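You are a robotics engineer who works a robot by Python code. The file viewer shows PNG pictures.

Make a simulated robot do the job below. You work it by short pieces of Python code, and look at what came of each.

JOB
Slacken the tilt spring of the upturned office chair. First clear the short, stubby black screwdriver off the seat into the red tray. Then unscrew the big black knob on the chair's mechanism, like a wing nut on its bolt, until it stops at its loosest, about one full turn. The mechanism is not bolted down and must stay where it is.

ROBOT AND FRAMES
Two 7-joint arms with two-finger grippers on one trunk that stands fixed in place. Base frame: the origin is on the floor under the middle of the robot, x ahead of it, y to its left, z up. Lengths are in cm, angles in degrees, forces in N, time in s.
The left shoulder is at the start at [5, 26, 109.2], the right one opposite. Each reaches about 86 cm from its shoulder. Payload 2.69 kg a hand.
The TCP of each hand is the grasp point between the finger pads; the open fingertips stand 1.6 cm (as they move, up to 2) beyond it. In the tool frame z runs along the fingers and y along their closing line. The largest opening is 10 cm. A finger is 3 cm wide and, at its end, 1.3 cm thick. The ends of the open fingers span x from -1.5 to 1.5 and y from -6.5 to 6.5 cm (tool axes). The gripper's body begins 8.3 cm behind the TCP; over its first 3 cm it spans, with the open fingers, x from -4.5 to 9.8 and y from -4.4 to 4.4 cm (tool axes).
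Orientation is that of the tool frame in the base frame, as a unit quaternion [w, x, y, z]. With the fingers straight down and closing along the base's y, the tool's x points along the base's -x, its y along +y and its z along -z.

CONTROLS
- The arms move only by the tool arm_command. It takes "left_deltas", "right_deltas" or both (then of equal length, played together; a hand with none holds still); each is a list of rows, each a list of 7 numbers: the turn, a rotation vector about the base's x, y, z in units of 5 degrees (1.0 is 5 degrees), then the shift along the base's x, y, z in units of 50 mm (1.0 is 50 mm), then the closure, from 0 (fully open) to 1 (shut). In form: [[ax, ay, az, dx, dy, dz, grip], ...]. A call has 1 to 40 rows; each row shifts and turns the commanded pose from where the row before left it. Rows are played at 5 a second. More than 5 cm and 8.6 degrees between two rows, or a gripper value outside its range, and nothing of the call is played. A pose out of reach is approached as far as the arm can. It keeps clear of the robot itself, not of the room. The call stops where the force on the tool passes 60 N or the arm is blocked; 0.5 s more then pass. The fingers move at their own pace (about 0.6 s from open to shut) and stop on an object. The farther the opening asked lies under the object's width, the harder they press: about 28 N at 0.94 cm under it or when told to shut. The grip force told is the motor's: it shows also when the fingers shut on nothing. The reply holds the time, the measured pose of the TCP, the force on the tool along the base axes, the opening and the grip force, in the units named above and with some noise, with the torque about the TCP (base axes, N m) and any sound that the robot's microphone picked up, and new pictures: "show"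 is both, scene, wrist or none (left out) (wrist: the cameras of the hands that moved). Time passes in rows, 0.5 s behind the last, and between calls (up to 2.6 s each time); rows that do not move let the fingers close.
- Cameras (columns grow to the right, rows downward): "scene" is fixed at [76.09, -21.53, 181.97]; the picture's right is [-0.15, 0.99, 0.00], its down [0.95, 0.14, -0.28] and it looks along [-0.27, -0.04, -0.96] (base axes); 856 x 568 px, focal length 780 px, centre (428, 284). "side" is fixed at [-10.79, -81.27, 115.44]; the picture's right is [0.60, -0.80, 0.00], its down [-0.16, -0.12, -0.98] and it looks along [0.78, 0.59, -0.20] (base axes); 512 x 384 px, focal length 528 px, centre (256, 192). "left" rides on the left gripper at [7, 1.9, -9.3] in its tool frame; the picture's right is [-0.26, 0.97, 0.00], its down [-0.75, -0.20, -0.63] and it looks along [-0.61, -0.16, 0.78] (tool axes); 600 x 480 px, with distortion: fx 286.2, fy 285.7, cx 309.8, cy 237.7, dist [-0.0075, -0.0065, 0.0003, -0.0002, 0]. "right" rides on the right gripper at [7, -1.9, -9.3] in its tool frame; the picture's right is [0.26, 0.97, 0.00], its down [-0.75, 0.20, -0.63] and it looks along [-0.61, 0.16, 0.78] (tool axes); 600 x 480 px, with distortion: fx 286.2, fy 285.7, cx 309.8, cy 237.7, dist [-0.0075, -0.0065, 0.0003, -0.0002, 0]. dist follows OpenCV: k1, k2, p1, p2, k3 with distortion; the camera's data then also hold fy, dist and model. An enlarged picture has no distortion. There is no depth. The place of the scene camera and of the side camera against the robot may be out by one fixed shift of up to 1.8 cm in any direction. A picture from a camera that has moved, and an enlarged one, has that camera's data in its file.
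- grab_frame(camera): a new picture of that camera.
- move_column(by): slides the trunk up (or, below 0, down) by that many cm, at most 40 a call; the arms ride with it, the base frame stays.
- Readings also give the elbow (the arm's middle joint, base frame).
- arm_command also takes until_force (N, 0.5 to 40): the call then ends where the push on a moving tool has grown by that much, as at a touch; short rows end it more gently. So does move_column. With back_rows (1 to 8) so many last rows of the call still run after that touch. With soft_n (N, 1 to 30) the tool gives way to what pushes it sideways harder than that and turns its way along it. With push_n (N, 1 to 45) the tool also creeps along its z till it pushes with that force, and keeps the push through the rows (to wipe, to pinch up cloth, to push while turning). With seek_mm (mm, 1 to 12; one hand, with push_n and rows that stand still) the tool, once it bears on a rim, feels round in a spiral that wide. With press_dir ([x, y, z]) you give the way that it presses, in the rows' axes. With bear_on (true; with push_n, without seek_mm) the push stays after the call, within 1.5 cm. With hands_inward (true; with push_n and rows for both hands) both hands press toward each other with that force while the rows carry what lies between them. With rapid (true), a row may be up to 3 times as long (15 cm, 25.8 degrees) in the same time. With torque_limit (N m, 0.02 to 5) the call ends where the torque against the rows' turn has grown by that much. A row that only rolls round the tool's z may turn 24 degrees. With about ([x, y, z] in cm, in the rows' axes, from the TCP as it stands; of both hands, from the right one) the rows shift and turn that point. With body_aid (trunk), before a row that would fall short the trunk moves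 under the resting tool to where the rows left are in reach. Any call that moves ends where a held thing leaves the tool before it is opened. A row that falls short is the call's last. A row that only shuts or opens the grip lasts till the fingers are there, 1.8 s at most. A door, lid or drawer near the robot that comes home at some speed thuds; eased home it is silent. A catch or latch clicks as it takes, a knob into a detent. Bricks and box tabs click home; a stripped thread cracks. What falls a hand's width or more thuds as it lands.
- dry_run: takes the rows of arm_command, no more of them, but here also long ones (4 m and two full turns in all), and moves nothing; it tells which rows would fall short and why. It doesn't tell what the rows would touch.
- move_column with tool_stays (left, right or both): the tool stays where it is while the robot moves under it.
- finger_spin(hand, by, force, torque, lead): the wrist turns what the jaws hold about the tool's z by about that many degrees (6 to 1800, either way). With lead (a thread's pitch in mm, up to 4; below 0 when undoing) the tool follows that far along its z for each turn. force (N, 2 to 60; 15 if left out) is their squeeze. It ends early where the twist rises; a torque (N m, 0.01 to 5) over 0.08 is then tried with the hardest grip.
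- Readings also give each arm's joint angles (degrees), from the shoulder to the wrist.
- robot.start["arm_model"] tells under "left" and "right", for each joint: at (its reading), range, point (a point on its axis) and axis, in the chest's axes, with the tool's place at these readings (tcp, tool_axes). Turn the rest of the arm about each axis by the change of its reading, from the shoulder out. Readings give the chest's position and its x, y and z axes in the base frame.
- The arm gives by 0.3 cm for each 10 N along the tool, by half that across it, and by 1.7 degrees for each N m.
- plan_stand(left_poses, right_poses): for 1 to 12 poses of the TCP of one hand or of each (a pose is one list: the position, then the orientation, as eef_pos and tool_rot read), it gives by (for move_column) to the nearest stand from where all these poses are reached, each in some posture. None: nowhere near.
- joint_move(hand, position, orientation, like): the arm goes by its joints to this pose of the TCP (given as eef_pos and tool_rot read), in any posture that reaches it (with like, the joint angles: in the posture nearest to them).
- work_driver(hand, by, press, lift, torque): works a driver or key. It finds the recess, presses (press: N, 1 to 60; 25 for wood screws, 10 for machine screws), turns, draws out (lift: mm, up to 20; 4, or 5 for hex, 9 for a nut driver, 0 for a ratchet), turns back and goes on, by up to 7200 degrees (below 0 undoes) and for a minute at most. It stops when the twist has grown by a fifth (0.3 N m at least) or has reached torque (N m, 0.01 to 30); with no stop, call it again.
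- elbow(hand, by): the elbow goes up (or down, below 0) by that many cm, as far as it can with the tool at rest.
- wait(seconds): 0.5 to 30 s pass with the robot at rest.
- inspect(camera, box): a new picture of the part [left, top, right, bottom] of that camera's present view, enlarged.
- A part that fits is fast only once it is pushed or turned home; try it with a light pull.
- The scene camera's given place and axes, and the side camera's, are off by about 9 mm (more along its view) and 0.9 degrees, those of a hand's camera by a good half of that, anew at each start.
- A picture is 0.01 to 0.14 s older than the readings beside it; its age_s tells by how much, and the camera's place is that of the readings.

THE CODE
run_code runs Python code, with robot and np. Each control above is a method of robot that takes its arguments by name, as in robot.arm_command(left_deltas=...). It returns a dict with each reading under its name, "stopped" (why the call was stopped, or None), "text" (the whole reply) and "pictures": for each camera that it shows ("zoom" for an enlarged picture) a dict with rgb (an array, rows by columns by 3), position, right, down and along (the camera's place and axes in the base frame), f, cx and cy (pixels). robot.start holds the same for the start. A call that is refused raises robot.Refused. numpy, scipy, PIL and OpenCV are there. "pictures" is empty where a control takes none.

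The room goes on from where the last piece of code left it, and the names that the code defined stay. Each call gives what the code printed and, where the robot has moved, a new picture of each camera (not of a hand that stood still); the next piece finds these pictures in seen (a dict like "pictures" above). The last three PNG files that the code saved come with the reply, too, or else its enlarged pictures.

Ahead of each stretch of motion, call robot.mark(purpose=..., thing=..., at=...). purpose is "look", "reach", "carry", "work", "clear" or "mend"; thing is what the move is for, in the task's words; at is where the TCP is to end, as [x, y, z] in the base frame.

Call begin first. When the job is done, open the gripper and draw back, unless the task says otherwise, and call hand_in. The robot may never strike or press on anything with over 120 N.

Request:
begin()

```text
The code runs in /workdir/runs/start0.
t: 0.0
left_eef_pos: [44.4, -0.13, 113.02]
left_tool_rot: [0.0, 0.0, 1.0, 0.0]
left_ft_force: [-0.3, 0.2, -0.1]
left_torque: [0.03, 0.0, 0.03]
left_gripper_width: 10.01
left_grip_force: 0.1
left_joint angles: [106.9, 6.0, -69.0, 77.5, 102.9, -115.2, 77.5]
left_elbow: [36.47, 27.73, 119.38]
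right_eef_pos: [37.39, -30.74, 115.67]
right_tool_rot: [0.0, 0.001, 1.0, 0.0]
right_ft_force: [0.5, 0.5, -0.5]
right_torque: [-0.01, -0.02, 0.0]
right_gripper_width: 9.99
right_grip_force: 0.0
right_joint angles: [-12.6, 132.8, 39.6, 105.8, -44.0, 95.5, -141.7]
right_elbow: [11.51, -49.31, 131.79]
trunk travel left (down, up): [-15.0, 17.2]
chest position: [0.02, -0.09, 109.23]
chest axes: [[1.0, -0.0002, 0.0], [0.0002, 1.0, 0.0], [0.0, 0.0, 1.0]]
at 0 s; pictures: scene, right, left, side
```

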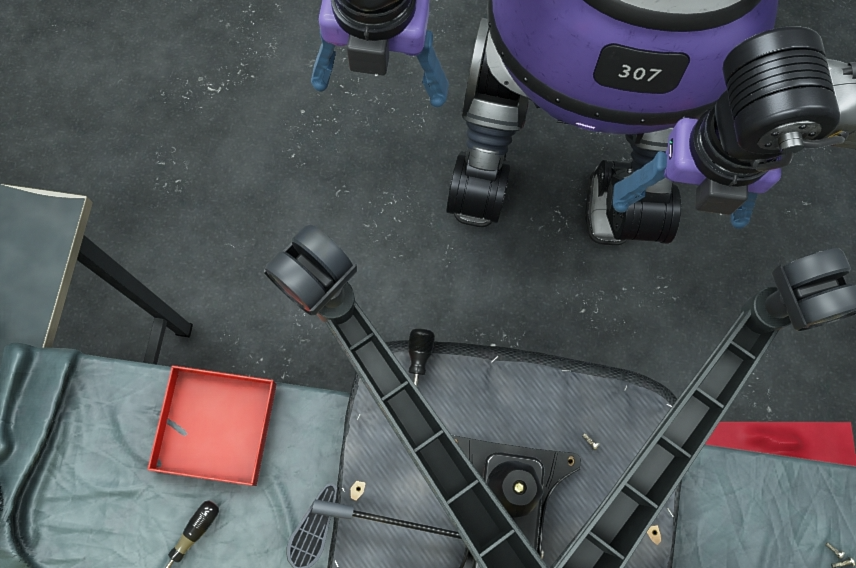

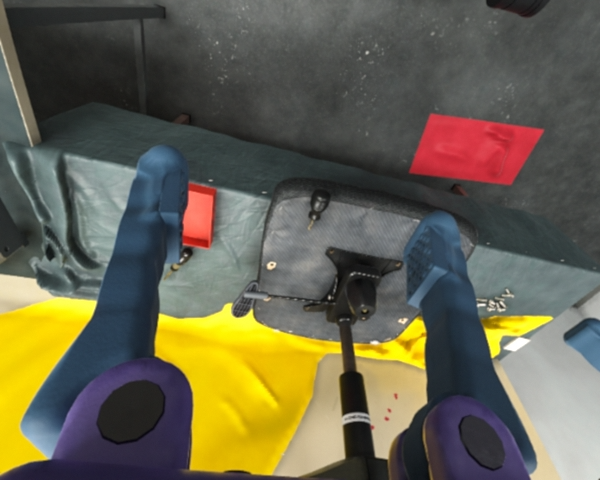

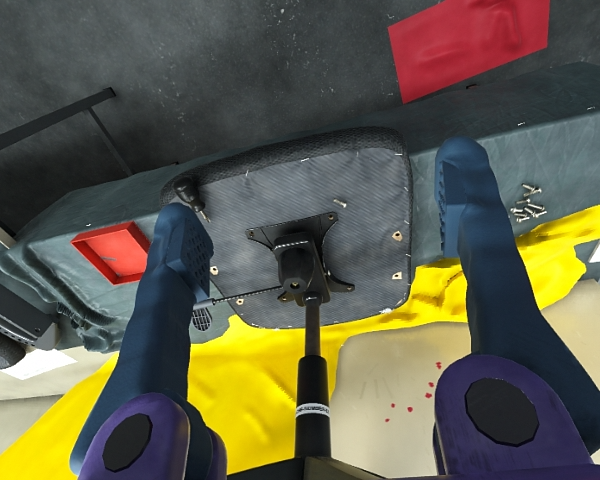

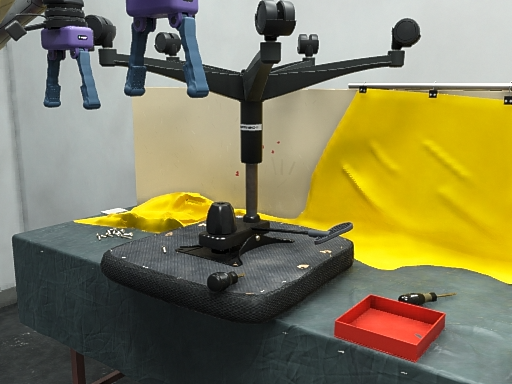

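```python
import json
from PIL import Image
S=robot.start
print(S.keys())
for k,p in S['pictures'].items():
    print(k,{a:(b if a!='rgb' else b.shape) for a,b in p.items()})
print(json.dumps(S['arm_model'],indent=0,default=str)[:5000])
Z={}
Z['s1']=robot.inspect(camera='scene',box=[340,300,640,568])['pictures']['zoom']
Z['d1']=robot.inspect(camera='side',box=[160,170,320,310])['pictures']['zoom']
Z['d2']=robot.inspect(camera='side',box=[60,0,440,200])['pictures']['zoom']
for k,p in Z.items():
    print(k,{a:(b if a!='rgb' else b.shape) for a,b in p.items()})
```

```text
dict_keys(['stopped', 'text', 't', 'left_eef_pos', 'left_tool_rot', 'left_ft_force', 'left_torque', 'left_gripper_width', 'left_grip_force', 'left_joint angles', 'left_elbow', 'right_eef_pos', 'right_tool_rot', 'right_ft_force', 'right_torque', 'right_gripper_width', 'right_grip_force', 'right_joint angles', 'right_elbow', 'trunk travel left (down, up)', 'chest position', 'chest axes', 'pictures', 'arm_model'])
scene {'position': array([ 76.09, -21.53, 181.97]), 'right': array([-0.1459,  0.9893,  0.    ]), 'down': array([ 0.951 ,  0.1403, -0.2756]), 'along': array([-0.2726, -0.0402, -0.9613]), 'f': 780.3, 'cx': 428.0, 'cy': 284.0, 'age_s': 0.075, 'rgb': (568, 856, 3)}
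right {'position': array([ 30.22, -32.63, 125.07]), 'right': array([-0.2562,  0.9666, -0.0013]), 'down': array([0.7501, 0.1996, 0.6305]), 'along': array([ 0.6097,  0.1606, -0.7762]), 'f': 286.2, 'cx': 309.8, 'cy': 237.7, 'fy': 285.7, 'dist': array([-0.0075, -0.0065,  0.0003, -0.0002,  0.    ]), 'model': 'radial', 'age_s': 0.078, 'rgb': (480, 600, 3)}
left {'position': array([ 37.52,   1.86, 122.25]), 'right': array([2.565e-01, 9.666e-01, 8.000e-04]), 'down': array([ 0.7509, -0.1998,  0.6295]), 'along': array([ 0.6086, -0.1609, -0.777 ]), 'f': 286.2, 'cx': 309.8, 'cy': 237.7, 'fy': 285.7, 'dist': array([-0.0075, -0.0065,  0.0003, -0.0002,  0.    ]), 'model': 'radial', 'age_s': 0.072, 'rgb': (480, 600, 3)}
side {'position': array([-10.79, -81.27, 115.44]), 'right': array([ 0.6009, -0.7994,  0.    ]), 'down': array([-0.158 , -0.1188, -0.9803]), 'along': array([ 0.7836,  0.589 , -0.1976]), 'f': 527.5, 'cx': 256.0, 'cy': 192.0, 'age_s': 0.095, 'rgb': (384, 512, 3)}
{
"left": {
"at": [
106.93,
6.02,
-69.01,
77.47,
102.9,
-115.17,
77.48
],
"range": [
[
-66.0,
170.0
],
[
-23.0,
147.0
],
[
-147.0,
147.0
],
[
2.0,
144.0
],
[
-164.0,
164.0
],
[
-115.0,
115.0
],
[
-172.0,
172.0
]
],
"point": [
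[
5.0,
19.14,
0.0
],
[
5.0,
26.0,
0.0
],
[
14.42,
27.04,
2.87
],
[
36.37,
27.6,
10.3
],
[
40.24,
19.16,
15.06
],
[
44.51,
-0.06,
24.31
],
[
44.51,
-0.06,
18.81
]
],
"axis": [
[
0.0,
-1.0,
0.0
],
[
-0.2912,
0.0,
0.9567
],
[
-0.9514,
-0.1049,
-0.2896
],
[
0.3078,
-0.3563,
-0.8822
],
[
-0.1961,
0.8836,
-0.4252
],
[
-0.9762,
-0.2167,
-0.0001
],
[
-0.0001,
-0.0001,
1.0
]
],
"slides": [
false,
false,
false,
false,
false,
false,
false
],
"tcp": [
44.51,
-0.06,
3.81
],
"tool_axes": [
[
-1.0,
0.0002,
-0.0001
],
[
0.0002,
1.0,
0.0001
],
[
0.0001,
0.0001,
-1.0
]
]
},
"right": {
"at": [
-12.62,
132.79,
39.58,
105.79,
-43.99,
95.52,
-141.71
],
"range": [
[
-66.0,
170.0
],
[
-23.0,
147.0
],
[
-147.0,
147.0
],
[
2.0,
144.0
],
[
-164.0,
164.0
],
[
-115.0,
115.0
],
[
-172.0,
172.0
]
],
"point": [
[
5.0,
-19.14,
0.0
],
[
5.0,
-26.0,
0.0
],
[
6.47,
-33.27,
6.56
],
[
11.61,
-49.35,
22.45
],
[
20.36,
-44.22,
24.87
],
[
37.37,
-30.81,
26.98
],
[
37.37,
-30.81,
21.48
]
],
"axis": [
[
0.0,
-1.0,
0.0
],
[
-0.9758,
0.0,
0.2185
],
[
0.1484,
-0.7339,
0.6629
],
[
-0.4982,
0.5235,
0.6911
],
[
0.7816,
0.6162,
0.0967
],
[
-0.6191,
0.7853,
-0.0001
],
[
0.0004,
0.0002,
-1.0
]
],
"slides": [
false,
false,
false,
false,
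false,
false,
false
],
"tcp": [
37.38,
-30.81,
6.48
],
"tool_axes": [
[
-1.0,
0.0007,
-0.0004
],
[
0.0007,
1.0,
0.0002
],
[
0.0004,
0.0002,
-1.0
]
]
}
}
s1 {'position': array([ 76.09, -21.53, 181.97]), 'right': array([-0.1459,  0.9893,  0.    ]), 'down': array([ 0.951 ,  0.1403, -0.2756]), 'along': array([-0.2726, -0.0402, -0.9613]), 'f': 1653.7, 'cx': 296.6, 'cy': -33.9, 'age_s': 0.075, 'rgb': (568, 856, 3)}
d1 {'position': array([-10.79, -81.27, 115.44]), 'right': array([ 0.6009, -0.7994,  0.    ]), 'down': array([-0.158 , -0.1188, -0.9803]), 'along': array([ 0.7836,  0.589 , -0.1976]), 'f': 1446.9, 'cx': 299.9, 'cy': 60.3, 'age_s': 0.095, 'rgb': (384, 512, 3)}
d2 {'position': array([-10.79, -81.27, 115.44]), 'right': array([ 0.6009, -0.7994,  0.    ]), 'down': array([-0.158 , -0.1188, -0.9803]), 'along': array([ 0.7836,  0.589 , -0.1976]), 'f': 710.8, 'cx': 264.1, 'cy': 258.7, 'age_s': 0.095, 'rgb': (384, 512, 3)}
at 0 s; pictures: 002_zoom.png, 003_zoom.png, 004_zoom.png
```

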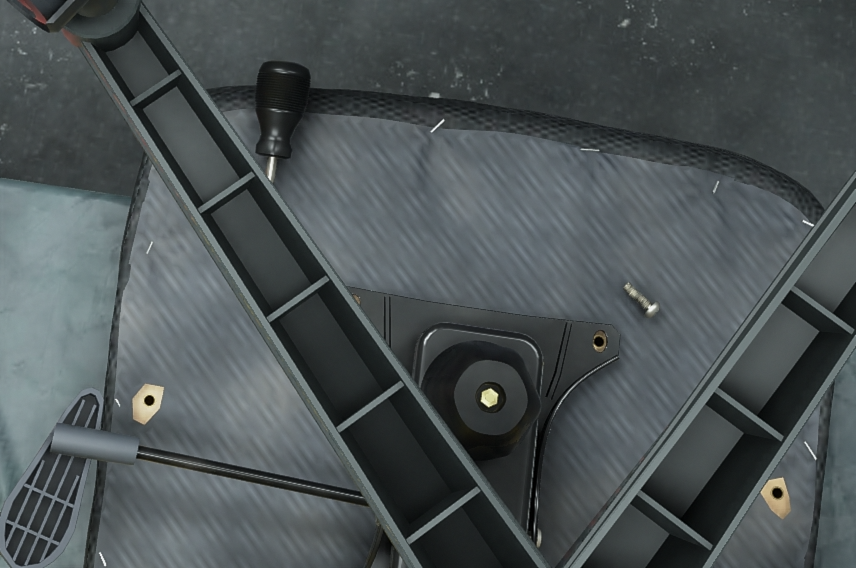

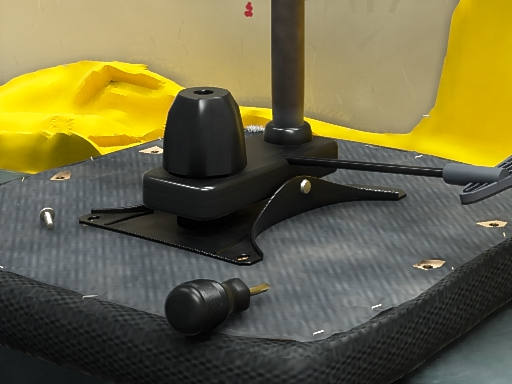

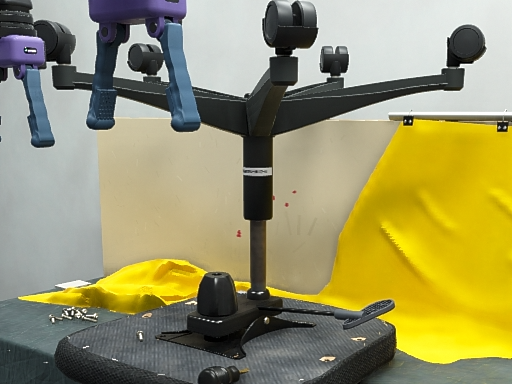

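```python
import cv2
from scipy.spatial.transform import Rotation as Rot
def ray(p,u,v):
    if 'dist' in p and p['dist'] is not None:
        K=np.array([[p['f'],0,p['cx']],[0,p.get('fy',p['f']),p['cy']],[0,0,1]])
        x,y=cv2.undistortPoints(np.array([[[u,v]]],float),K,np.array(p['dist']))[0,0]
    else:
        x=(u-p['cx'])/p['f'];y=(v-p['cy'])/p.get('fy',p['f'])
    d=x*np.array(p['right'])+y*np.array(p['down'])+np.array(p['along'])
    return np.array(p['position'],float),d/np.linalg.norm(d)
def tri(*obs):
    A=np.zeros((3,3));b=np.zeros(3);rs=[]
    for p,u,v in obs:
        o,d=ray(p,u,v);M=np.eye(3)-np.outer(d,d);A+=M;b+=M@o;rs.append((o,M))
    X=np.linalg.solve(A,b)
    return X.round(2),[round(float(np.linalg.norm(M@(X-o))),2) for o,M in rs]
def proj(p,X):
    d=np.array(X,float)-p['position']
    c=np.array([d@p['right'],d@p['down'],d@p['along']]).T
    x=c[...,0]/c[...,2];y=c[...,1]/c[...,2]
    if 'dist' in p and p['dist'] is not None:
        k1,k2,p1,p2,k3=p['dist'];r2=x*x+y*y;s=1+k1*r2+k2*r2*r2
        x,y=x*s+2*p1*x*y+p2*(r2+2*x*x),y*s+p1*(r2+2*y*y)+2*p2*x*y
    return np.stack([p['cx']+p['f']*x,p['cy']+p.get('fy',p['f'])*y],-1)
def onz(p,u,v,z):
    o,d=ray(p,u,v);return (o+d*(z-o[2])/d[2]).round(2)
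def zoom(name,cam,box):
    Z[name]=robot.inspect(camera=cam,box=box)['pictures']['zoom'];return Z[name]
P0=S['pictures']
zoom('r1','right',[280,170,420,330])
zoom('l1','left',[160,160,370,330])
zoom('d3','side',[190,190,260,250]);
```

```text
at 0 s; pictures: 005_zoom.png, 006_zoom.png, 007_zoom.png
```

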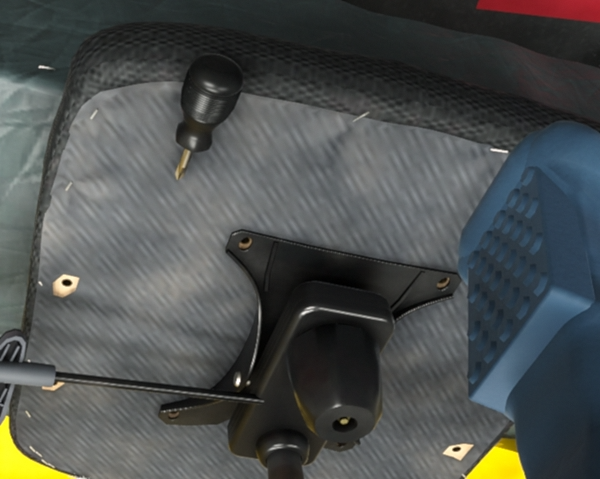

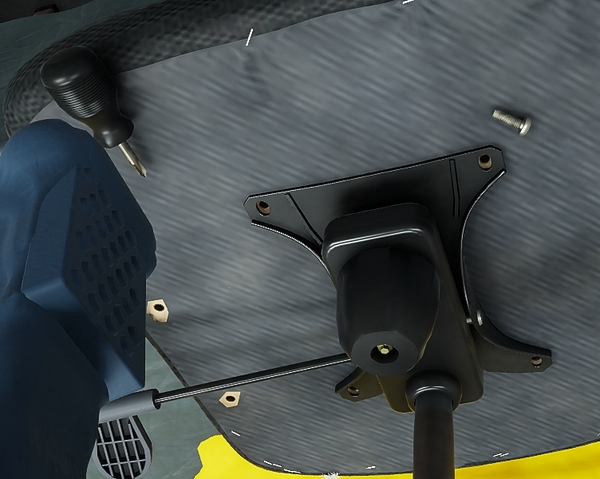

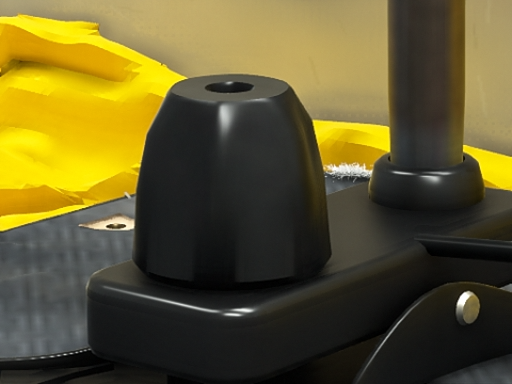

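```python
s1,d1,d2,r1,l1,d3=[Z[k] for k in ['s1','d1','d2','r1','l1','d3']]
pts={
'knobtop':[(s1,490,397),(d3,229,87),(r1,345,424),(l1,384,354)],
'holeL':[(s1,600,341),(d1,95,219),(r1,443,283),(l1,485,161)],
'holeR':[(d1,243,258),(r1,245,243),(l1,264,207)],
'tip':[(d1,270,287),(r1,178,180),(l1,146,177)],
'tnutR':[(s1,149,401),(d1,430,264),(r1,66,283),(l1,159,308)],
'screwhead':[(s1,652,311),(l1,526,126),(d1,47,213)],
'staple':[(s1,437,126),(r1,361,118),(l1,250,37),(d1,90,296)],
}
for k,o in pts.items():
    print(k,tri(*o), 'hands only',tri(*[x for x in o if x[0] is r1 or x[0] is l1]) if sum(1 for x in o if x[0] is r1 or x[0] is l1)==2 else None)
zoom('s2','scene',[120,340,320,500])
zoom('d4','side',[320,270,470,380])
zoom('r2','right',[150,160,270,290]);
```

```text
knobtop (array([ 72.06, -10.44,  90.72]), [1.23, 0.67, 0.32, 0.76]) hands only (array([ 72.61, -10.01,  90.17]), [0.39, 0.39])
holeL (array([67.38, -2.92, 80.22]), [1.43, 0.63, 0.36, 1.01]) hands only (array([68.1 , -2.18, 79.2 ]), [0.47, 0.47])
holeR (array([ 67.34, -17.53,  80.16]), [0.27, 0.64, 0.61]) hands only (array([ 67.98, -17.68,  79.25]), [0.52, 0.52])
tip (array([ 62.7 , -23.67,  80.72]), [0.23, 0.62, 0.59]) hands only (array([ 63.17, -23.88,  79.96]), [0.53, 0.53])
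tnutR (array([ 74.82, -29.44,  79.91]), [1.17, 0.73, 0.33, 0.97]) hands only (array([ 75.32, -29.34,  79.06]), [0.57, 0.57])
screwhead (array([6.504e+01, 4.000e-02, 8.056e+01]), [1.55, 1.02, 0.73]) hands only None
staple (array([ 55.7 , -14.18,  79.84]), [1.48, 0.42, 0.97, 0.72]) hands only (array([ 55.97, -13.67,  79.15]), [0.52, 0.52])
at 0 s; pictures: 008_zoom.png, 009_zoom.png, 010_zoom.png
```

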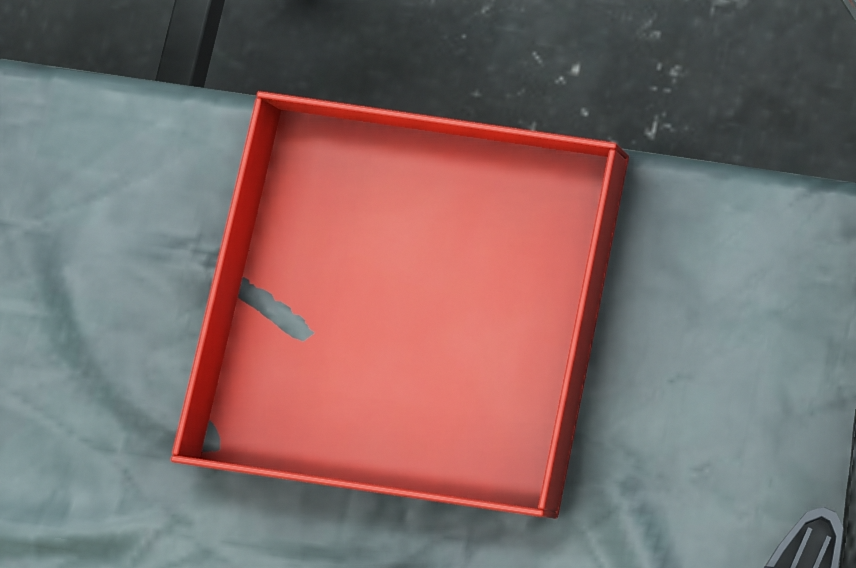

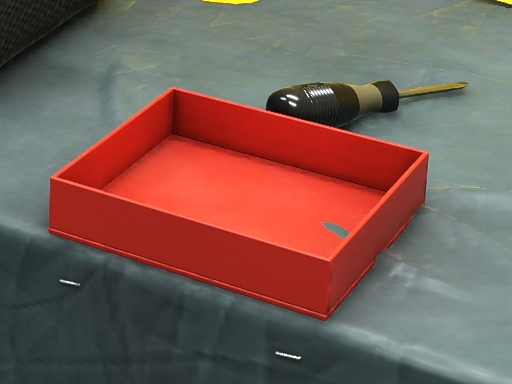

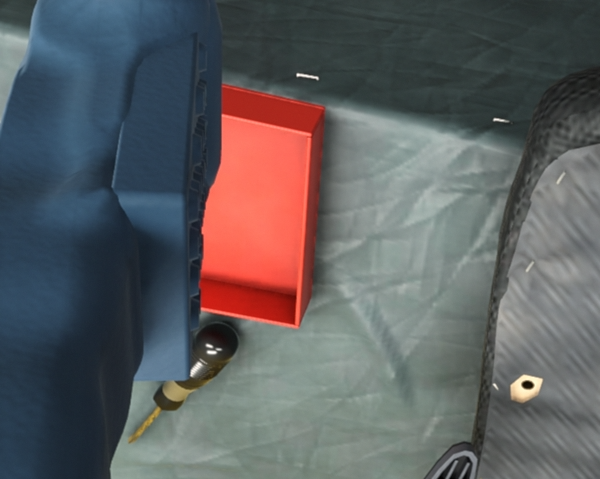

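```python
zoom('l2','left',[55,200,175,296])
zoom('s3','scene',[240,210,440,350])
zoom('s4','scene',[680,230,856,350]);
```

```text
at 0 s; pictures: 011_zoom.png, 012_zoom.png, 013_zoom.png
```

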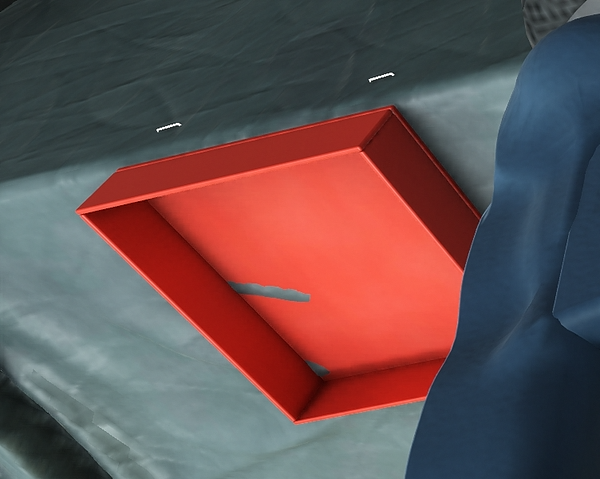

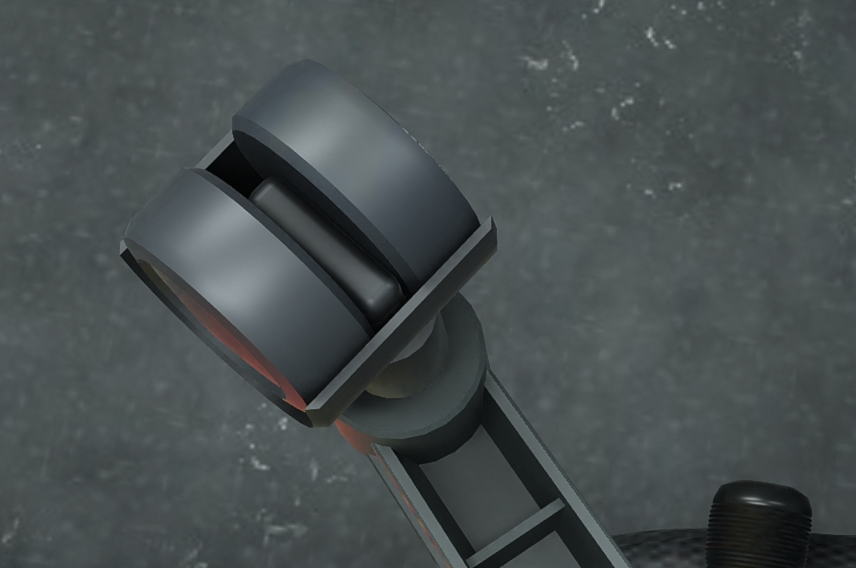

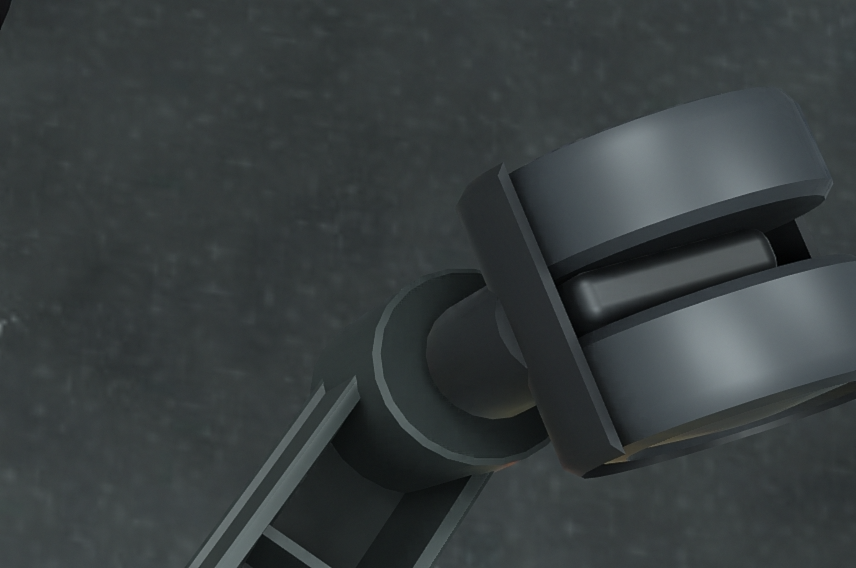

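```python
zoom('d5','side',[220,0,340,110])
zoom('d6','side',[20,0,220,130])
zoom('d7','side',[195,255,260,305]);
```

```text
at 0 s; pictures: 014_zoom.png, 015_zoom.png, 016_zoom.png
```

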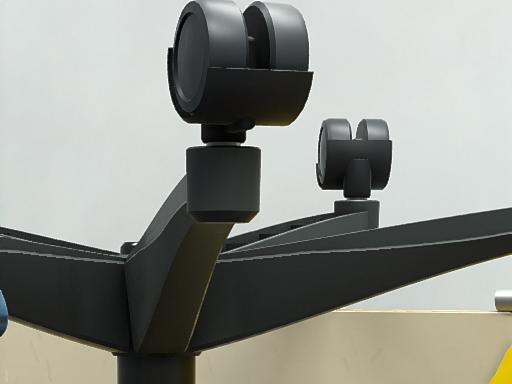

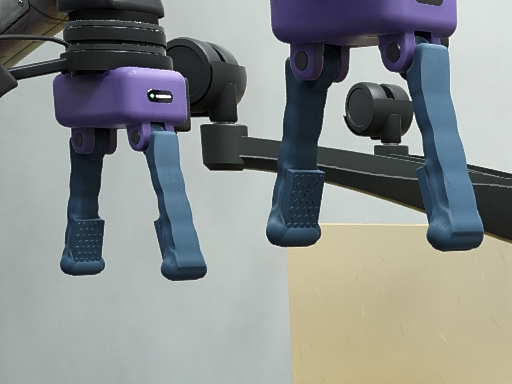

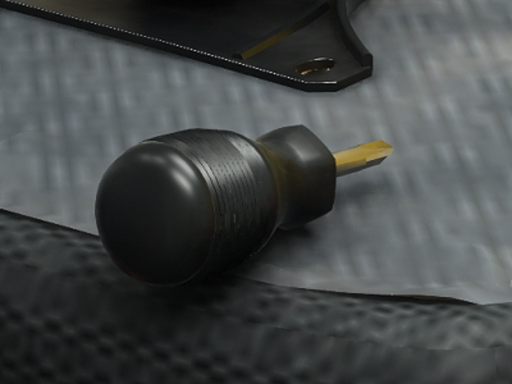

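```python
zoom('s5','scene',[290,10,470,130])
zoom('s6','scene',[595,120,775,240])
zoom('s7','scene',[380,315,470,395])
for h,zs in (('right','s5'),('left','s6')):
    T=np.array(S[h+'_eef_pos'])
    for sy in (-1,1):
        X=T+[0,sy*5.75,-1.2]
        print(h,sy,proj(Z[zs],X).round(),proj(Z['d6'],X).round())
```

```text
right -1 [211. 311.] [460. 240.]
right 1 [764. 384.] [300. 238.]
left -1 [196. 355.] [190. 276.]
left 1 [762. 432.] [ 89. 272.]
at 0 s; pictures: 017_zoom.png, 018_zoom.png, 019_zoom.png
```

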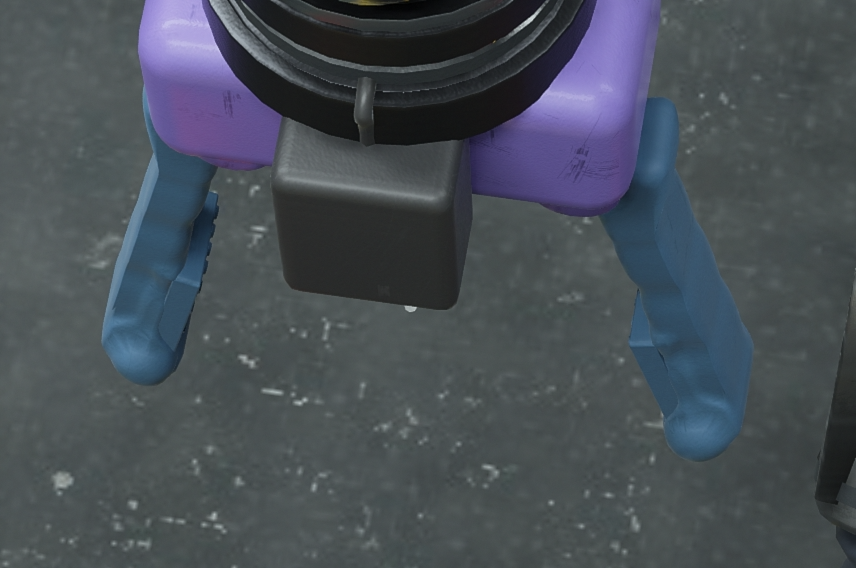

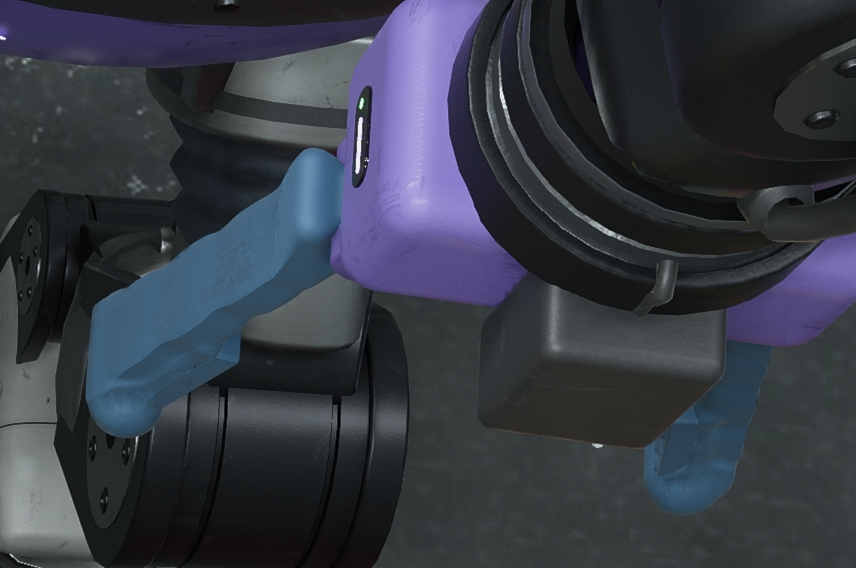

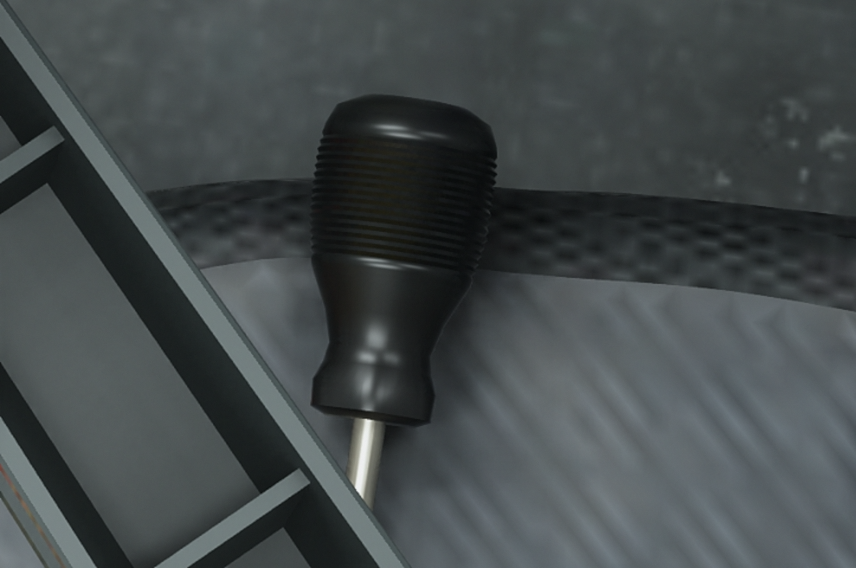

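```python
from scipy.optimize import least_squares
def camof(n): return {'s':'scene','d':'side','r':'right','l':'left'}[n[0]]
OBS={
'knobtop':[('s1',490,397),('d3',229,87),('r1',345,424),('l1',384,354)],
'holeL':[('s1',600,341),('d1',95,219),('r1',443,283),('l1',485,161)],
'holeR':[('d7',315,67),('r1',245,243),('l1',264,207)],
'tip':[('d7',391,148),('r1',178,180),('l1',146,177)],
'tnutR':[('s1',149,401),('d1',430,264),('r1',66,283),('l1',159,308)],
'screwhead':[('s1',652,311),('l1',526,126),('d1',47,213)],
'staple':[('s1',437,126),('r1',361,118),('l1',250,37),('d1',90,296)],
'staple2':[('s1',590,150),('r1',499,151)],
'trayNR':[('s2',259,94),('d4',331,261),('l2',78,212)],
'trayNL':[('s2',615,145),('d4',52,178),('l2',361,149),('r2',312,135)],
'trayFL':[('s2',544,515),('d4',174,88),('r2',299,327)],
'trayFR':[('s2',173,461),('d4',428,153),('l2',296,422)],
'trayNLb':[('d4',49,233),('l2',393,106),('r2',326,106)],
'trayNRb':[('d4',327,320),('l2',118,170)],
'stT1':[('d4',70,283),('l2',381,77),('r2',307,76)],
'stT2':[('d4',288,356),('l2',169,127)],
'sockR':[('s3',410,365),('d5',224,149)],
'sockL':[('s4',470,365),('d6',224,125)],
}
TR=np.array(S['right_eef_pos']);TL=np.array(S['left_eef_pos'])
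KNOWN=[('s5',143,347,TR+[.75,-5.75,-.85]),('s5',703,425,TR+[.75,5.75,-.85]),('s6',123,402,TL+[.75,-5.75,-.85]),('s6',685,479,TL+[.75,5.75,-.85]),
('d6',455,236,TR+[0,-5.75,-.85]),('d6',293,234,TR+[0,5.75,-.85]),('d6',184,269,TL+[0,-5.75,-.85]),('d6',82,265,TL+[0,5.75,-.85])]
CAMS=['scene','side','right','left']
def corr(p,e):
    q=dict(p);M=np.array([p['right'],p['down'],p['along']]).T
    M2=M@Rot.from_rotvec(np.radians(e[3:])).as_matrix()
    q['position']=np.array(p['position'])+M@e[:3];q['right'],q['down'],q['along']=M2.T
    return q
def BA():
    names=list(OBS)
    x0=np.concatenate([np.zeros(24)]+[tri(*[(Z[n],u,v) for n,u,v in OBS[k]])[0] for k in names])
    def res(x,verb=False):
        E={c:x[6*i:6*i+6] for i,c in enumerate(CAMS)};r=[]
        for c in CAMS:
            s=[1.0,.55] if c in('scene','side') else [.3,.3]
            r+=list(E[c][:3]/s[0])+list(E[c][3:]/s[1])
        C={}
        def g(n):
            if n not in C:C[n]=corr(Z[n],E[camof(n)])
            return C[n]
        for i,k in enumerate(names):
            X=x[24+3*i:27+3*i];ee=[]
            for n,u,v in OBS[k]:
                p=g(n);dist=(X-p['position'])@p['along']
                e=(proj(p,X)-[u,v])/p['f']*dist;r+=list(e/0.1);ee.append(round(float(np.linalg.norm(e)),2))
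            if verb:print(k,X.round(2),ee)
        for n,u,v,X in KNOWN:
            p=g(n);dist=(X-p['position'])@p['along']
            e=(proj(p,X)-[u,v])/p['f']*dist;r+=list(e/0.2)
            if verb:print(n,e.round(2))
        return np.array(r)
    sol=least_squares(res,x0,loss='soft_l1');res(sol.x,True)
    E={c:sol.x[6*i:6*i+6] for i,c in enumerate(CAMS)};print({c:e.round(2) for c,e in E.items()})
    return E,{k:sol.x[24+3*i:27+3*i] for i,k in enumerate(names)}
np.set_printoptions(suppress=True)
E,PT=BA()
def C(n): return corr(Z[n],E[camof(n)])
```

```text
knobtop [ 72.13 -10.05  90.87] [0.06, 0.06, 0.07, 0.06]
holeL [67.51 -2.48 80.34] [0.02, 0.05, 0.02, 0.01]
holeR [ 67.48 -17.6   80.39] [0.03, 0.04, 0.03]
tip [ 62.87 -23.71  80.97] [0.01, 0.01, 0.01]
tnutR [ 74.8  -29.    80.17] [0.03, 0.08, 0.04, 0.04]
screwhead [65.27  0.5  80.79] [0.07, 0.05, 0.03]
staple [ 55.74 -13.77  80.16] [0.04, 0.05, 0.01, 0.05]
staple2 [55.87 -4.11 80.12] [0.01, 0.01]
trayNR [ 62.41 -56.74  77.36] [0.02, 0.02, 0.02]
trayNL [ 62.43 -42.93  77.34] [0.04, 0.02, 0.03, 0.03]
trayFL [ 76.2  -42.92  77.35] [0.07, 0.04, 0.03]
trayFR [ 76.13 -56.7   77.4 ] [0.07, 0.04, 0.06]
trayNLb [ 62.34 -42.92  74.48] [0.01, 0.04, 0.04]
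trayNRb [ 62.35 -56.78  74.57] [0.0, 0.0]
stT1 [ 61.94 -44.39  72.46] [0.03, 0.02, 0.05]
stT2 [ 61.93 -55.28  72.47] [0.01, 0.01]
sockR [ 61.19 -30.33 122.16] [0.05, 0.05]
sockL [ 56.6    4.84 122.18] [0.01, 0.01]
s5 [0.08 0.13]
s5 [-0.07  0.08]
s6 [ 0.03 -0.05]
s6 [-0.08 -0.04]
d6 [ 0.04 -0.03]
d6 [ 0.03 -0.08]
d6 [-0.02  0.02]
d6 [ 0.01 -0.01]
{'scene': array([-0.38, -0.15, -0.75,  0.07,  1.19,  0.01]), 'side': array([ 0.03, -0.7 ,  0.4 , -0.41,  0.13, -0.06]), 'right': array([ 0.14, -0.04,  0.12,  0.04,  0.29, -0.  ]), 'left': array([-0.26,  0.32,  0.21, -0.44, -0.02, -0.41])}
at 0 s; pictures: none, as the robot has not moved
```

```python
def onvert(p,u,v,xy):
    # point on ray nearest to the vertical line through xy: returns z and signed offset
    o,d=ray(p,u,v);t=((np.array(xy)-o[:2])@d[:2])/(d[:2]@d[:2]);X=o+t*d
    return round(X[2],2),round(float(np.cross(d[:2]/np.linalg.norm(d[:2]),np.array(xy)-X[:2])),2)
K=PT['knobtop'][:2]
for uv in [(171,88),(289,88),(148,132),(310,118),(138,180),(324,175),(132,258),(331,255),(140,272),(322,272)]:
    print('knob',uv,onvert(C('d3'),*uv,K))
# column
print('col',tri((C('d3'),427,160),(C('l1'),433,392),(C('r1'),284,453)))
col=tri((C('d3'),427,160),(C('l1'),433,392),(C('r1'),284,453))[0][:2]
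for uv in [(156,355),(117,355),(195,355),(128,243)]:print('hub',uv,onvert(C('d5'),*uv,col))
for uv in [(244,218),(273,218),(251,260),(266,260)]:print('col',uv,onvert(C('d2'),*uv,col))
for uv in [(224,222),(187,200),(260,200),(240,0)]:print('sock',uv,onvert(C('d5'),*uv,PT['sockR'][:2]))
# screwdriver
print('collar',tri((C('s7'),371,415),(C('r1'),189,143),(C('l1'),120,138)))
print('handle mid',tri((C('s7'),404,200),(C('r1'),212,85),(C('l1'),79,82),(C('d7'),190,203)))
print('butt',tri((C('s7'),414,105),(C('r1'),217,68),(C('l1'),65,64),(C('d7'),137,217)))
for uv in [(316,170),(496,185),(414,98),(410,140),(392,262),(371,415),(362,500)]:print(uv,onz(C('s7'),*uv,81.6))
zoom('s8','scene',[470,445,565,525])
zoom('l3','left',[262,235,332,305])
zoom('r3','right',[330,270,395,330]);
```

```text
knob (171, 88) (np.float64(90.84), -1.95)
knob (289, 88) (np.float64(90.79), 1.94)
knob (148, 132) (np.float64(89.37), -2.73)
knob (310, 118) (np.float64(89.76), 2.62)
knob (138, 180) (np.float64(87.75), -3.08)
knob (324, 175) (np.float64(87.82), 3.07)
knob (132, 258) (np.float64(85.08), -3.33)
knob (331, 255) (np.float64(85.06), 3.29)
knob (140, 272) (np.float64(84.58), -3.07)
knob (322, 272) (np.float64(84.47), 2.98)
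col (array([82.81, -9.88, 85.93]), [0.28, 0.29, 0.03])
hub (156, 355) (np.float64(111.76), 0.08)
hub (117, 355) (np.float64(111.76), -2.36)
hub (195, 355) (np.float64(111.76), 2.53)
hub (128, 243) (np.float64(118.61), -1.65)
col (244, 218) (np.float64(98.47), -2.23)
col (273, 218) (np.float64(98.47), 2.6)
col (251, 260) (np.float64(91.32), -1.08)
col (266, 260) (np.float64(91.32), 1.45)
sock (224, 222) (np.float64(118.91), 0.07)
sock (187, 200) (np.float64(119.9), -1.64)
sock (260, 200) (np.float64(119.9), 1.73)
sock (240, 0) (np.float64(128.66), 0.72)
collar (array([ 59.45, -23.74,  81.45]), [0.15, 0.18, 0.15])
handle mid (array([ 55.21, -23.75,  81.83]), [0.12, 0.23, 0.02, 0.18])
butt (array([ 53.66, -23.76,  82.15]), [0.1, 0.13, 0.19, 0.07])
(316, 170) [ 54.92 -25.38  81.6 ]
(496, 185) [ 54.72 -22.02  81.6 ]
(414, 98) [ 53.3  -23.77  81.6 ]
(410, 140) [ 54.11 -23.73  81.6 ]
(392, 262) [ 56.44 -23.73  81.6 ]
(371, 415) [ 59.32 -23.71  81.6 ]
(362, 500) [ 60.9  -23.64  81.6 ]
at 0 s; pictures: 020_zoom.png, 021_zoom.png, 022_zoom.png
```

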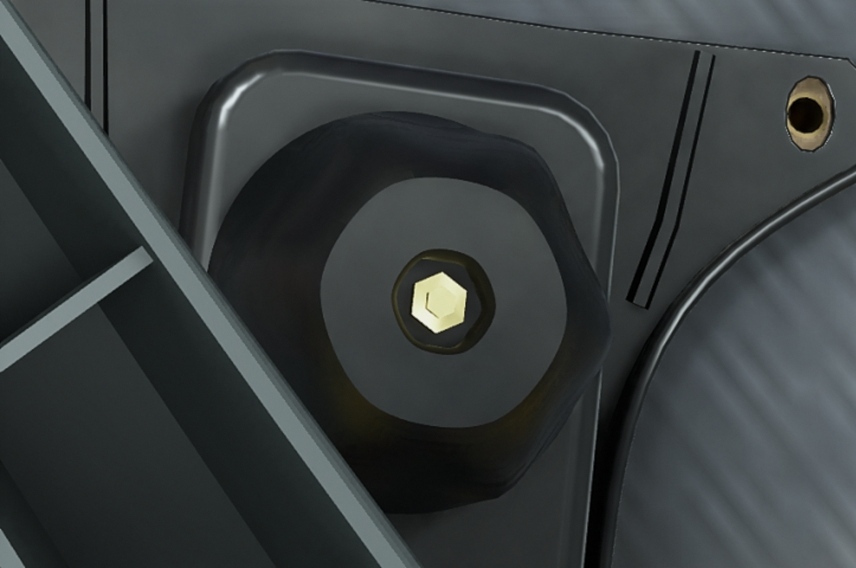

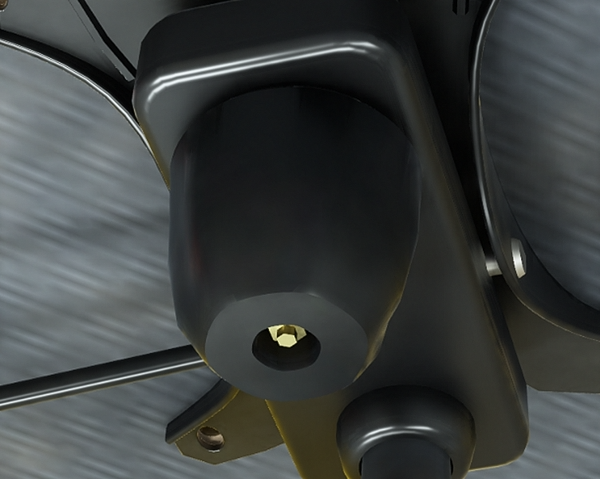

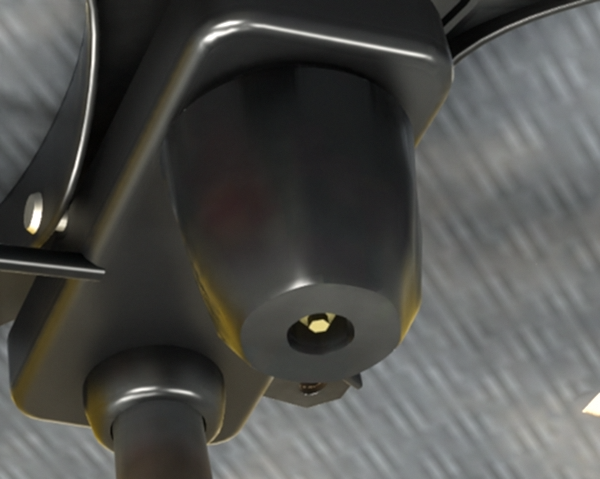

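```python
R0=np.array([[-1,0,0],[0,1,0],[0,0,-1.]])
def Rz(a):return Rot.from_euler('z',a,degrees=True).as_matrix()
def Ry(a):return Rot.from_euler('y',a,degrees=True).as_matrix()
def ori(yaw,tilt): # tilt: fingers swing from straight down toward heading yaw
    return Rz(yaw)@Ry(-tilt)@R0
def quat(R):
    q=Rot.from_matrix(R).as_quat();return [float(q[3]),float(q[0]),float(q[1]),float(q[2])]
def mat(q):return Rot.from_quat([q[1],q[2],q[3],q[0]]).as_matrix()
print(ori(0,45))
KP=[72.13,-10.05,87.5]
for tilt in (0,10,20):
    r=robot.plan_stand(right_poses=[KP+quat(ori(13,tilt))]);print(tilt,r['text'])
for tilt in (30,45,60,75,90):
  for w in (45,60,70):
    r=robot.plan_stand(right_poses=[KP+quat(ori(13+y,tilt)) for y in (-w,0,w)]);print(tilt,w,r['text'])
print(robot.plan_stand(right_poses=[[55.3,-23.75,82]+quat(ori(0,0))])['text'])
for tilt in (0,20,30,40,50):
    print(tilt,robot.plan_stand(right_poses=[[66.8,-48.8,76.8]+quat(ori(-20,tilt))])['text'])
```

```text
[[-0.70710678  0.          0.70710678]
 [ 0.          1.          0.        ]
 [-0.70710678  0.         -0.70710678]]
0 by: None
10 by: None
20 by: None
30 45 by: None
30 60 by: None
30 70 by: None
45 45 by: -10.0
45 60 by: None
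45 70 by: None
60 45 by: -10.0
60 60 by: None
60 70 by: None
75 45 by: -10.0
75 60 by: None
75 70 by: None
90 45 by: -10.0
90 60 by: None
90 70 by: None
by: 0.0
0 by: None
20 by: -10.0
30 by: -10.0
40 by: -10.0
50 by: -10.0
at 0 s; pictures: scene, side
```

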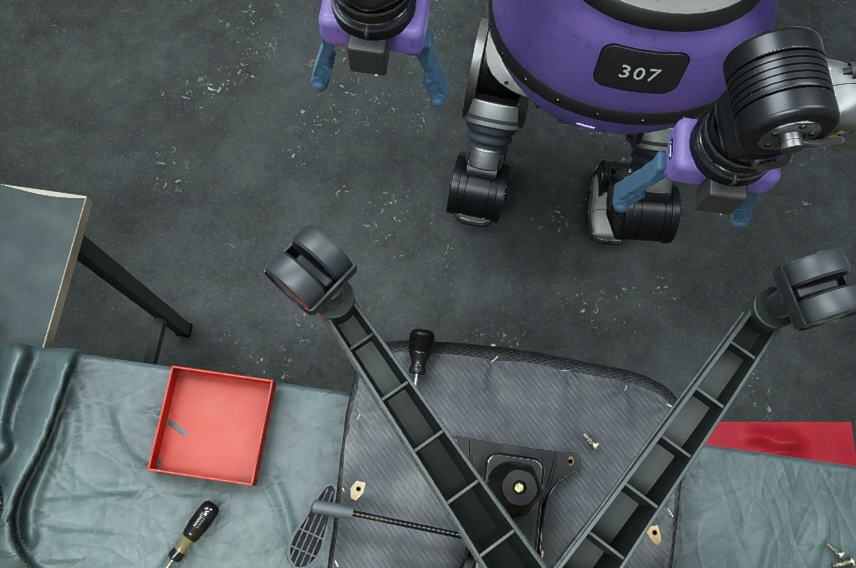

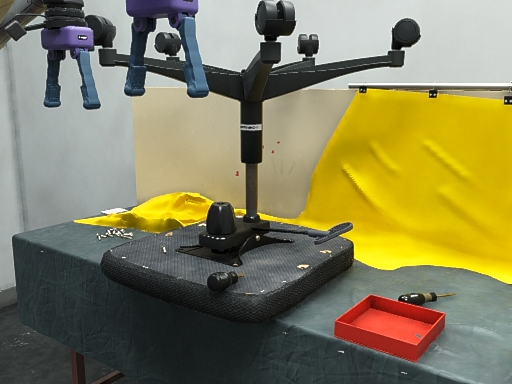

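```python
zoom('d8','side',[100,5,230,103])
zoom('d9','side',[0,0,150,113])
zoom('s9','scene',[600,10,856,240]);
```

```text
at 0 s; pictures: 048_zoom.png, 049_zoom.png, 050_zoom.png
```

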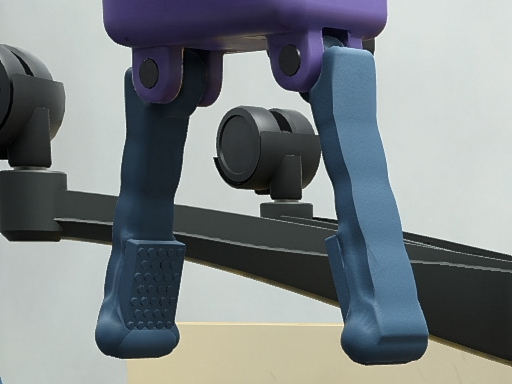

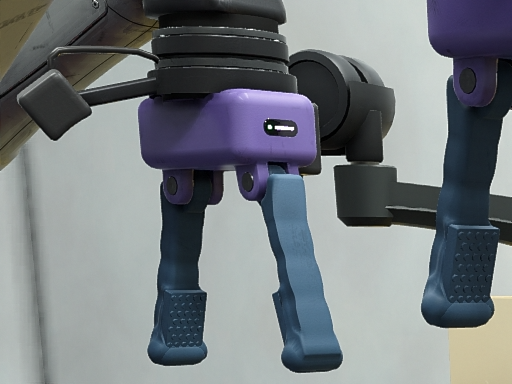

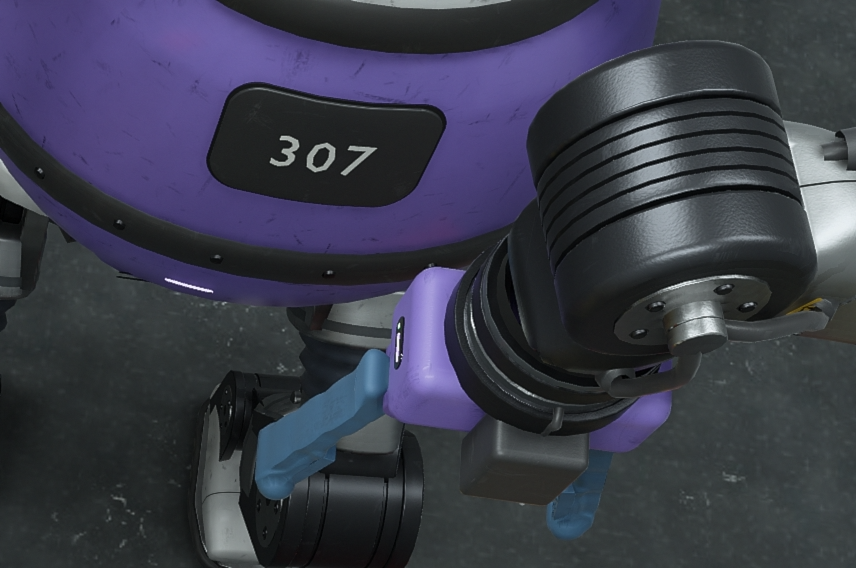

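```python
def onx(p,u,v,x):
    o,d=ray(p,u,v);return o+d*(x-o[0])/d[0]
for a,b,nm in [((149,73),(289,60),'pivot'),((130,240),(326,238),'padtop'),((128,330),(343,324),'padbot')]:
    best=min(np.arange(-3,0,.01),key=lambda dx:abs((onx(C('d8'),*a,TR[0]+dx)-TR)[1]+(onx(C('d8'),*b,TR[0]+dx)-TR)[1]))
    print(nm,(onx(C('d8'),*a,TR[0]+best)-TR).round(2),(onx(C('d8'),*b,TR[0]+best)-TR).round(2))
print('padtop far',tri((C('d8'),185,243),(C('s5'),630,344))[0]-TR)
pr=corr(P0['right'],E['right'])
print('padtop far',tri((C('d8'),185,243),(C('r1'),469,400))[0]-TR)
print('padtop near',tri((C('d8'),130,240),(C('r1'),551,289))[0]-TR)
print('padbot near',tri((C('d8'),128,330),(C('r1'),531,167))[0]-TR)
print('padbot far',tri((C('d8'),176,328),(C('r1'),468,255))[0]-TR)
for uv in [(527,120),(775,70),(700,345),(560,290),(815,250)]:print('wrist',onz(C('s9'),*uv,133.5)-[44.4,-.13,0])
print('box',onz(C('s9'),550,470,125.5)-TL)
AM=S['arm_model']
def fk(q,h='right',chest=np.array([0,0,109.2])):
    m=AM[h];R=np.eye(3);t=np.zeros(3);pts=[];axs=[]
    for i in range(7):
        p=np.array(m['point'][i]);a=np.array(m['axis'][i]);a=a/np.linalg.norm(a)
        pts.append(R@p+t+chest);axs.append(R@a)
        Ri=Rot.from_rotvec(a*np.radians(q[i]-m['at'][i])).as_matrix()
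        t=t+R@(p-Ri@p);R=R@Ri
    return R@np.array(m['tcp'])+t+chest,R@np.array(m['tool_axes']).T,np.array(pts),np.array(axs)
print(fk(S['right_joint angles']))
q=[0,0,0,2,0,0,0];o=fk(q);print(o[2],np.linalg.norm(o[2][5]-o[2][1]),o[1])
```

```text
pivot [-1.23  3.17  7.5 ] [-1.23 -3.17  7.49]
padtop [-1.19  4.5   2.31] [-1.19 -4.49  2.23]
padbot [-1.04  4.98 -0.61] [-1.04 -4.97 -0.34]
padtop far [0.91 4.25 2.27]
padtop far [0.77 4.24 2.22]
padtop near [-1.52  4.18  2.29]
padbot near [-1.24  5.   -0.61]
padbot far [ 0.64  4.87 -0.59]
wrist [ -2.26  -4.08 133.5 ]
wrist [ -5.08   3.18 133.5 ]
wrist [  4.26   1.05 133.5 ]
wrist [  3.13  -2.95 133.5 ]
wrist [  0.74   4.32 133.5 ]
box [ 4.95 -0.01 12.48]
(array([ 37.38149411, -30.79714952, 115.69620567]), array([[-0.99999936,  0.00050104,  0.00129546],
       [ 0.00050106,  1.00000014,  0.00007452],
       [-0.00129556,  0.00007489, -0.99999926]]), array([[  5.        , -19.14      , 109.2       ],
       [  5.        , -26.        , 109.2       ],
       [  6.46798684, -33.26882656, 115.76175092],
       [ 11.60270198, -49.34555773, 131.65676634],
       [ 20.3494555 , -44.21164698, 134.08020672],
       [ 37.35313624, -30.79457714, 136.19618834],
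       [ 37.35806166, -30.79526811, 130.69619059]]), array([[ 0.        , -1.        ,  0.        ],
       [-0.9759114 ,  0.        ,  0.21816723],
       [ 0.14819149, -0.73375641,  0.66305415],
       [-0.49879049,  0.52348036,  0.69077953],
       [ 0.78132858,  0.6165396 ,  0.09697718],
       [-0.61939869,  0.78507623, -0.00075332],
       [ 0.00129546,  0.00007452, -0.99999916]]))
[[  5.         -19.14       109.2       ]
 [  5.         -26.         109.2       ]
 [  5.0008226  -25.99482496  99.29811268]
 [  7.0059391  -25.99700628  76.20141155]
 [  5.36557027 -25.99524311  65.90359688]
 [  6.11878348 -25.99449488  44.15381597]
 [  6.31334228 -25.99491436  38.65725826]] 65.05580499101734 [[-0.99938983  0.00018086  0.03493667]
 [ 0.00018139  1.00000025  0.00001438]
 [-0.03493682  0.00002044 -0.99938963]]
at 0 s; pictures: none, as the robot has not moved
```

```python
def row(p0,Ra,p1,Rb,g):
    rv=Rot.from_matrix(Rb@Ra.T).as_rotvec(degrees=True)
    return [float(x) for x in list(rv/5)+list((np.array(p1,float)-np.array(p0,float))/5)+[g]]
def longrows(p,R,way):
    out=[]
    for p1,R1,g in way:
        out.append(row(p,R,p1,R1,g));p,R=p1,R1
    return out
pR=np.array(S['right_eef_pos']);RR=mat(S['right_tool_rot'])
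KP=np.array([72.13,-10.05,87.2])
for tilt in (45,58):
  way=[([51,-23.73,89],ori(0,25),.3),([54.9,-23.73,82.6],ori(0,25),.3),([54.9,-23.73,88],ori(0,25),1),([66.3,-49.8,86],ori(0,25),1),([66.3,-49.8,77.2],ori(0,25),1),
     ([62,-46,88],ori(0,25),0),([62,-20,94],ori(0,tilt),0),(KP,ori(0,tilt),0)]+[(KP,ori(y,tilt),0) for y in (-20,-30,-40,-50,0,40,50,60,65,70,75,80)]
  r=robot.dry_run(right_deltas=longrows(pR,RR,way));print(r['text']);print({k:v for k,v in r.items() if k not in('text','pictures')})
```

```text
right hand would fall short: row 4, 5, 6, 8, 9, 10, 11, 12, 13, 14, 15, 16, 17, 18, 19, 20 (row 4: joint 1, 7 at its end (1 is at the shoulder); short by 1.9 cm and 0.0 degrees; another posture of the arm reaches the last pose; with body_aid the robot looks for a place from which the rows are in reach)
{'stopped': None, 'right hand would fall short': 'row 4, 5, 6, 8, 9, 10, 11, 12, 13, 14, 15, 16, 17, 18, 19, 20 (row 4: joint 1, 7 at its end (1 is at the shoulder); short by 1.9 cm and 0.0 degrees; another posture of the arm reaches the last pose; with body_aid the robot looks for a place from which the rows are in reach)'}
right hand would fall short: row 4, 5, 6, 8, 9, 10, 11, 12, 13, 14, 15, 16, 17, 18, 19, 20 (row 4: joint 1, 7 at its end (1 is at the shoulder); short by 1.9 cm and 0.0 degrees; another posture of the arm reaches the last pose; with body_aid the robot looks for a place from which the rows are in reach)
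{'stopped': None, 'right hand would fall short': 'row 4, 5, 6, 8, 9, 10, 11, 12, 13, 14, 15, 16, 17, 18, 19, 20 (row 4: joint 1, 7 at its end (1 is at the shoulder); short by 1.9 cm and 0.0 degrees; another posture of the arm reaches the last pose; with body_aid the robot looks for a place from which the rows are in reach)'}
at 0 s; pictures: scene, side
```

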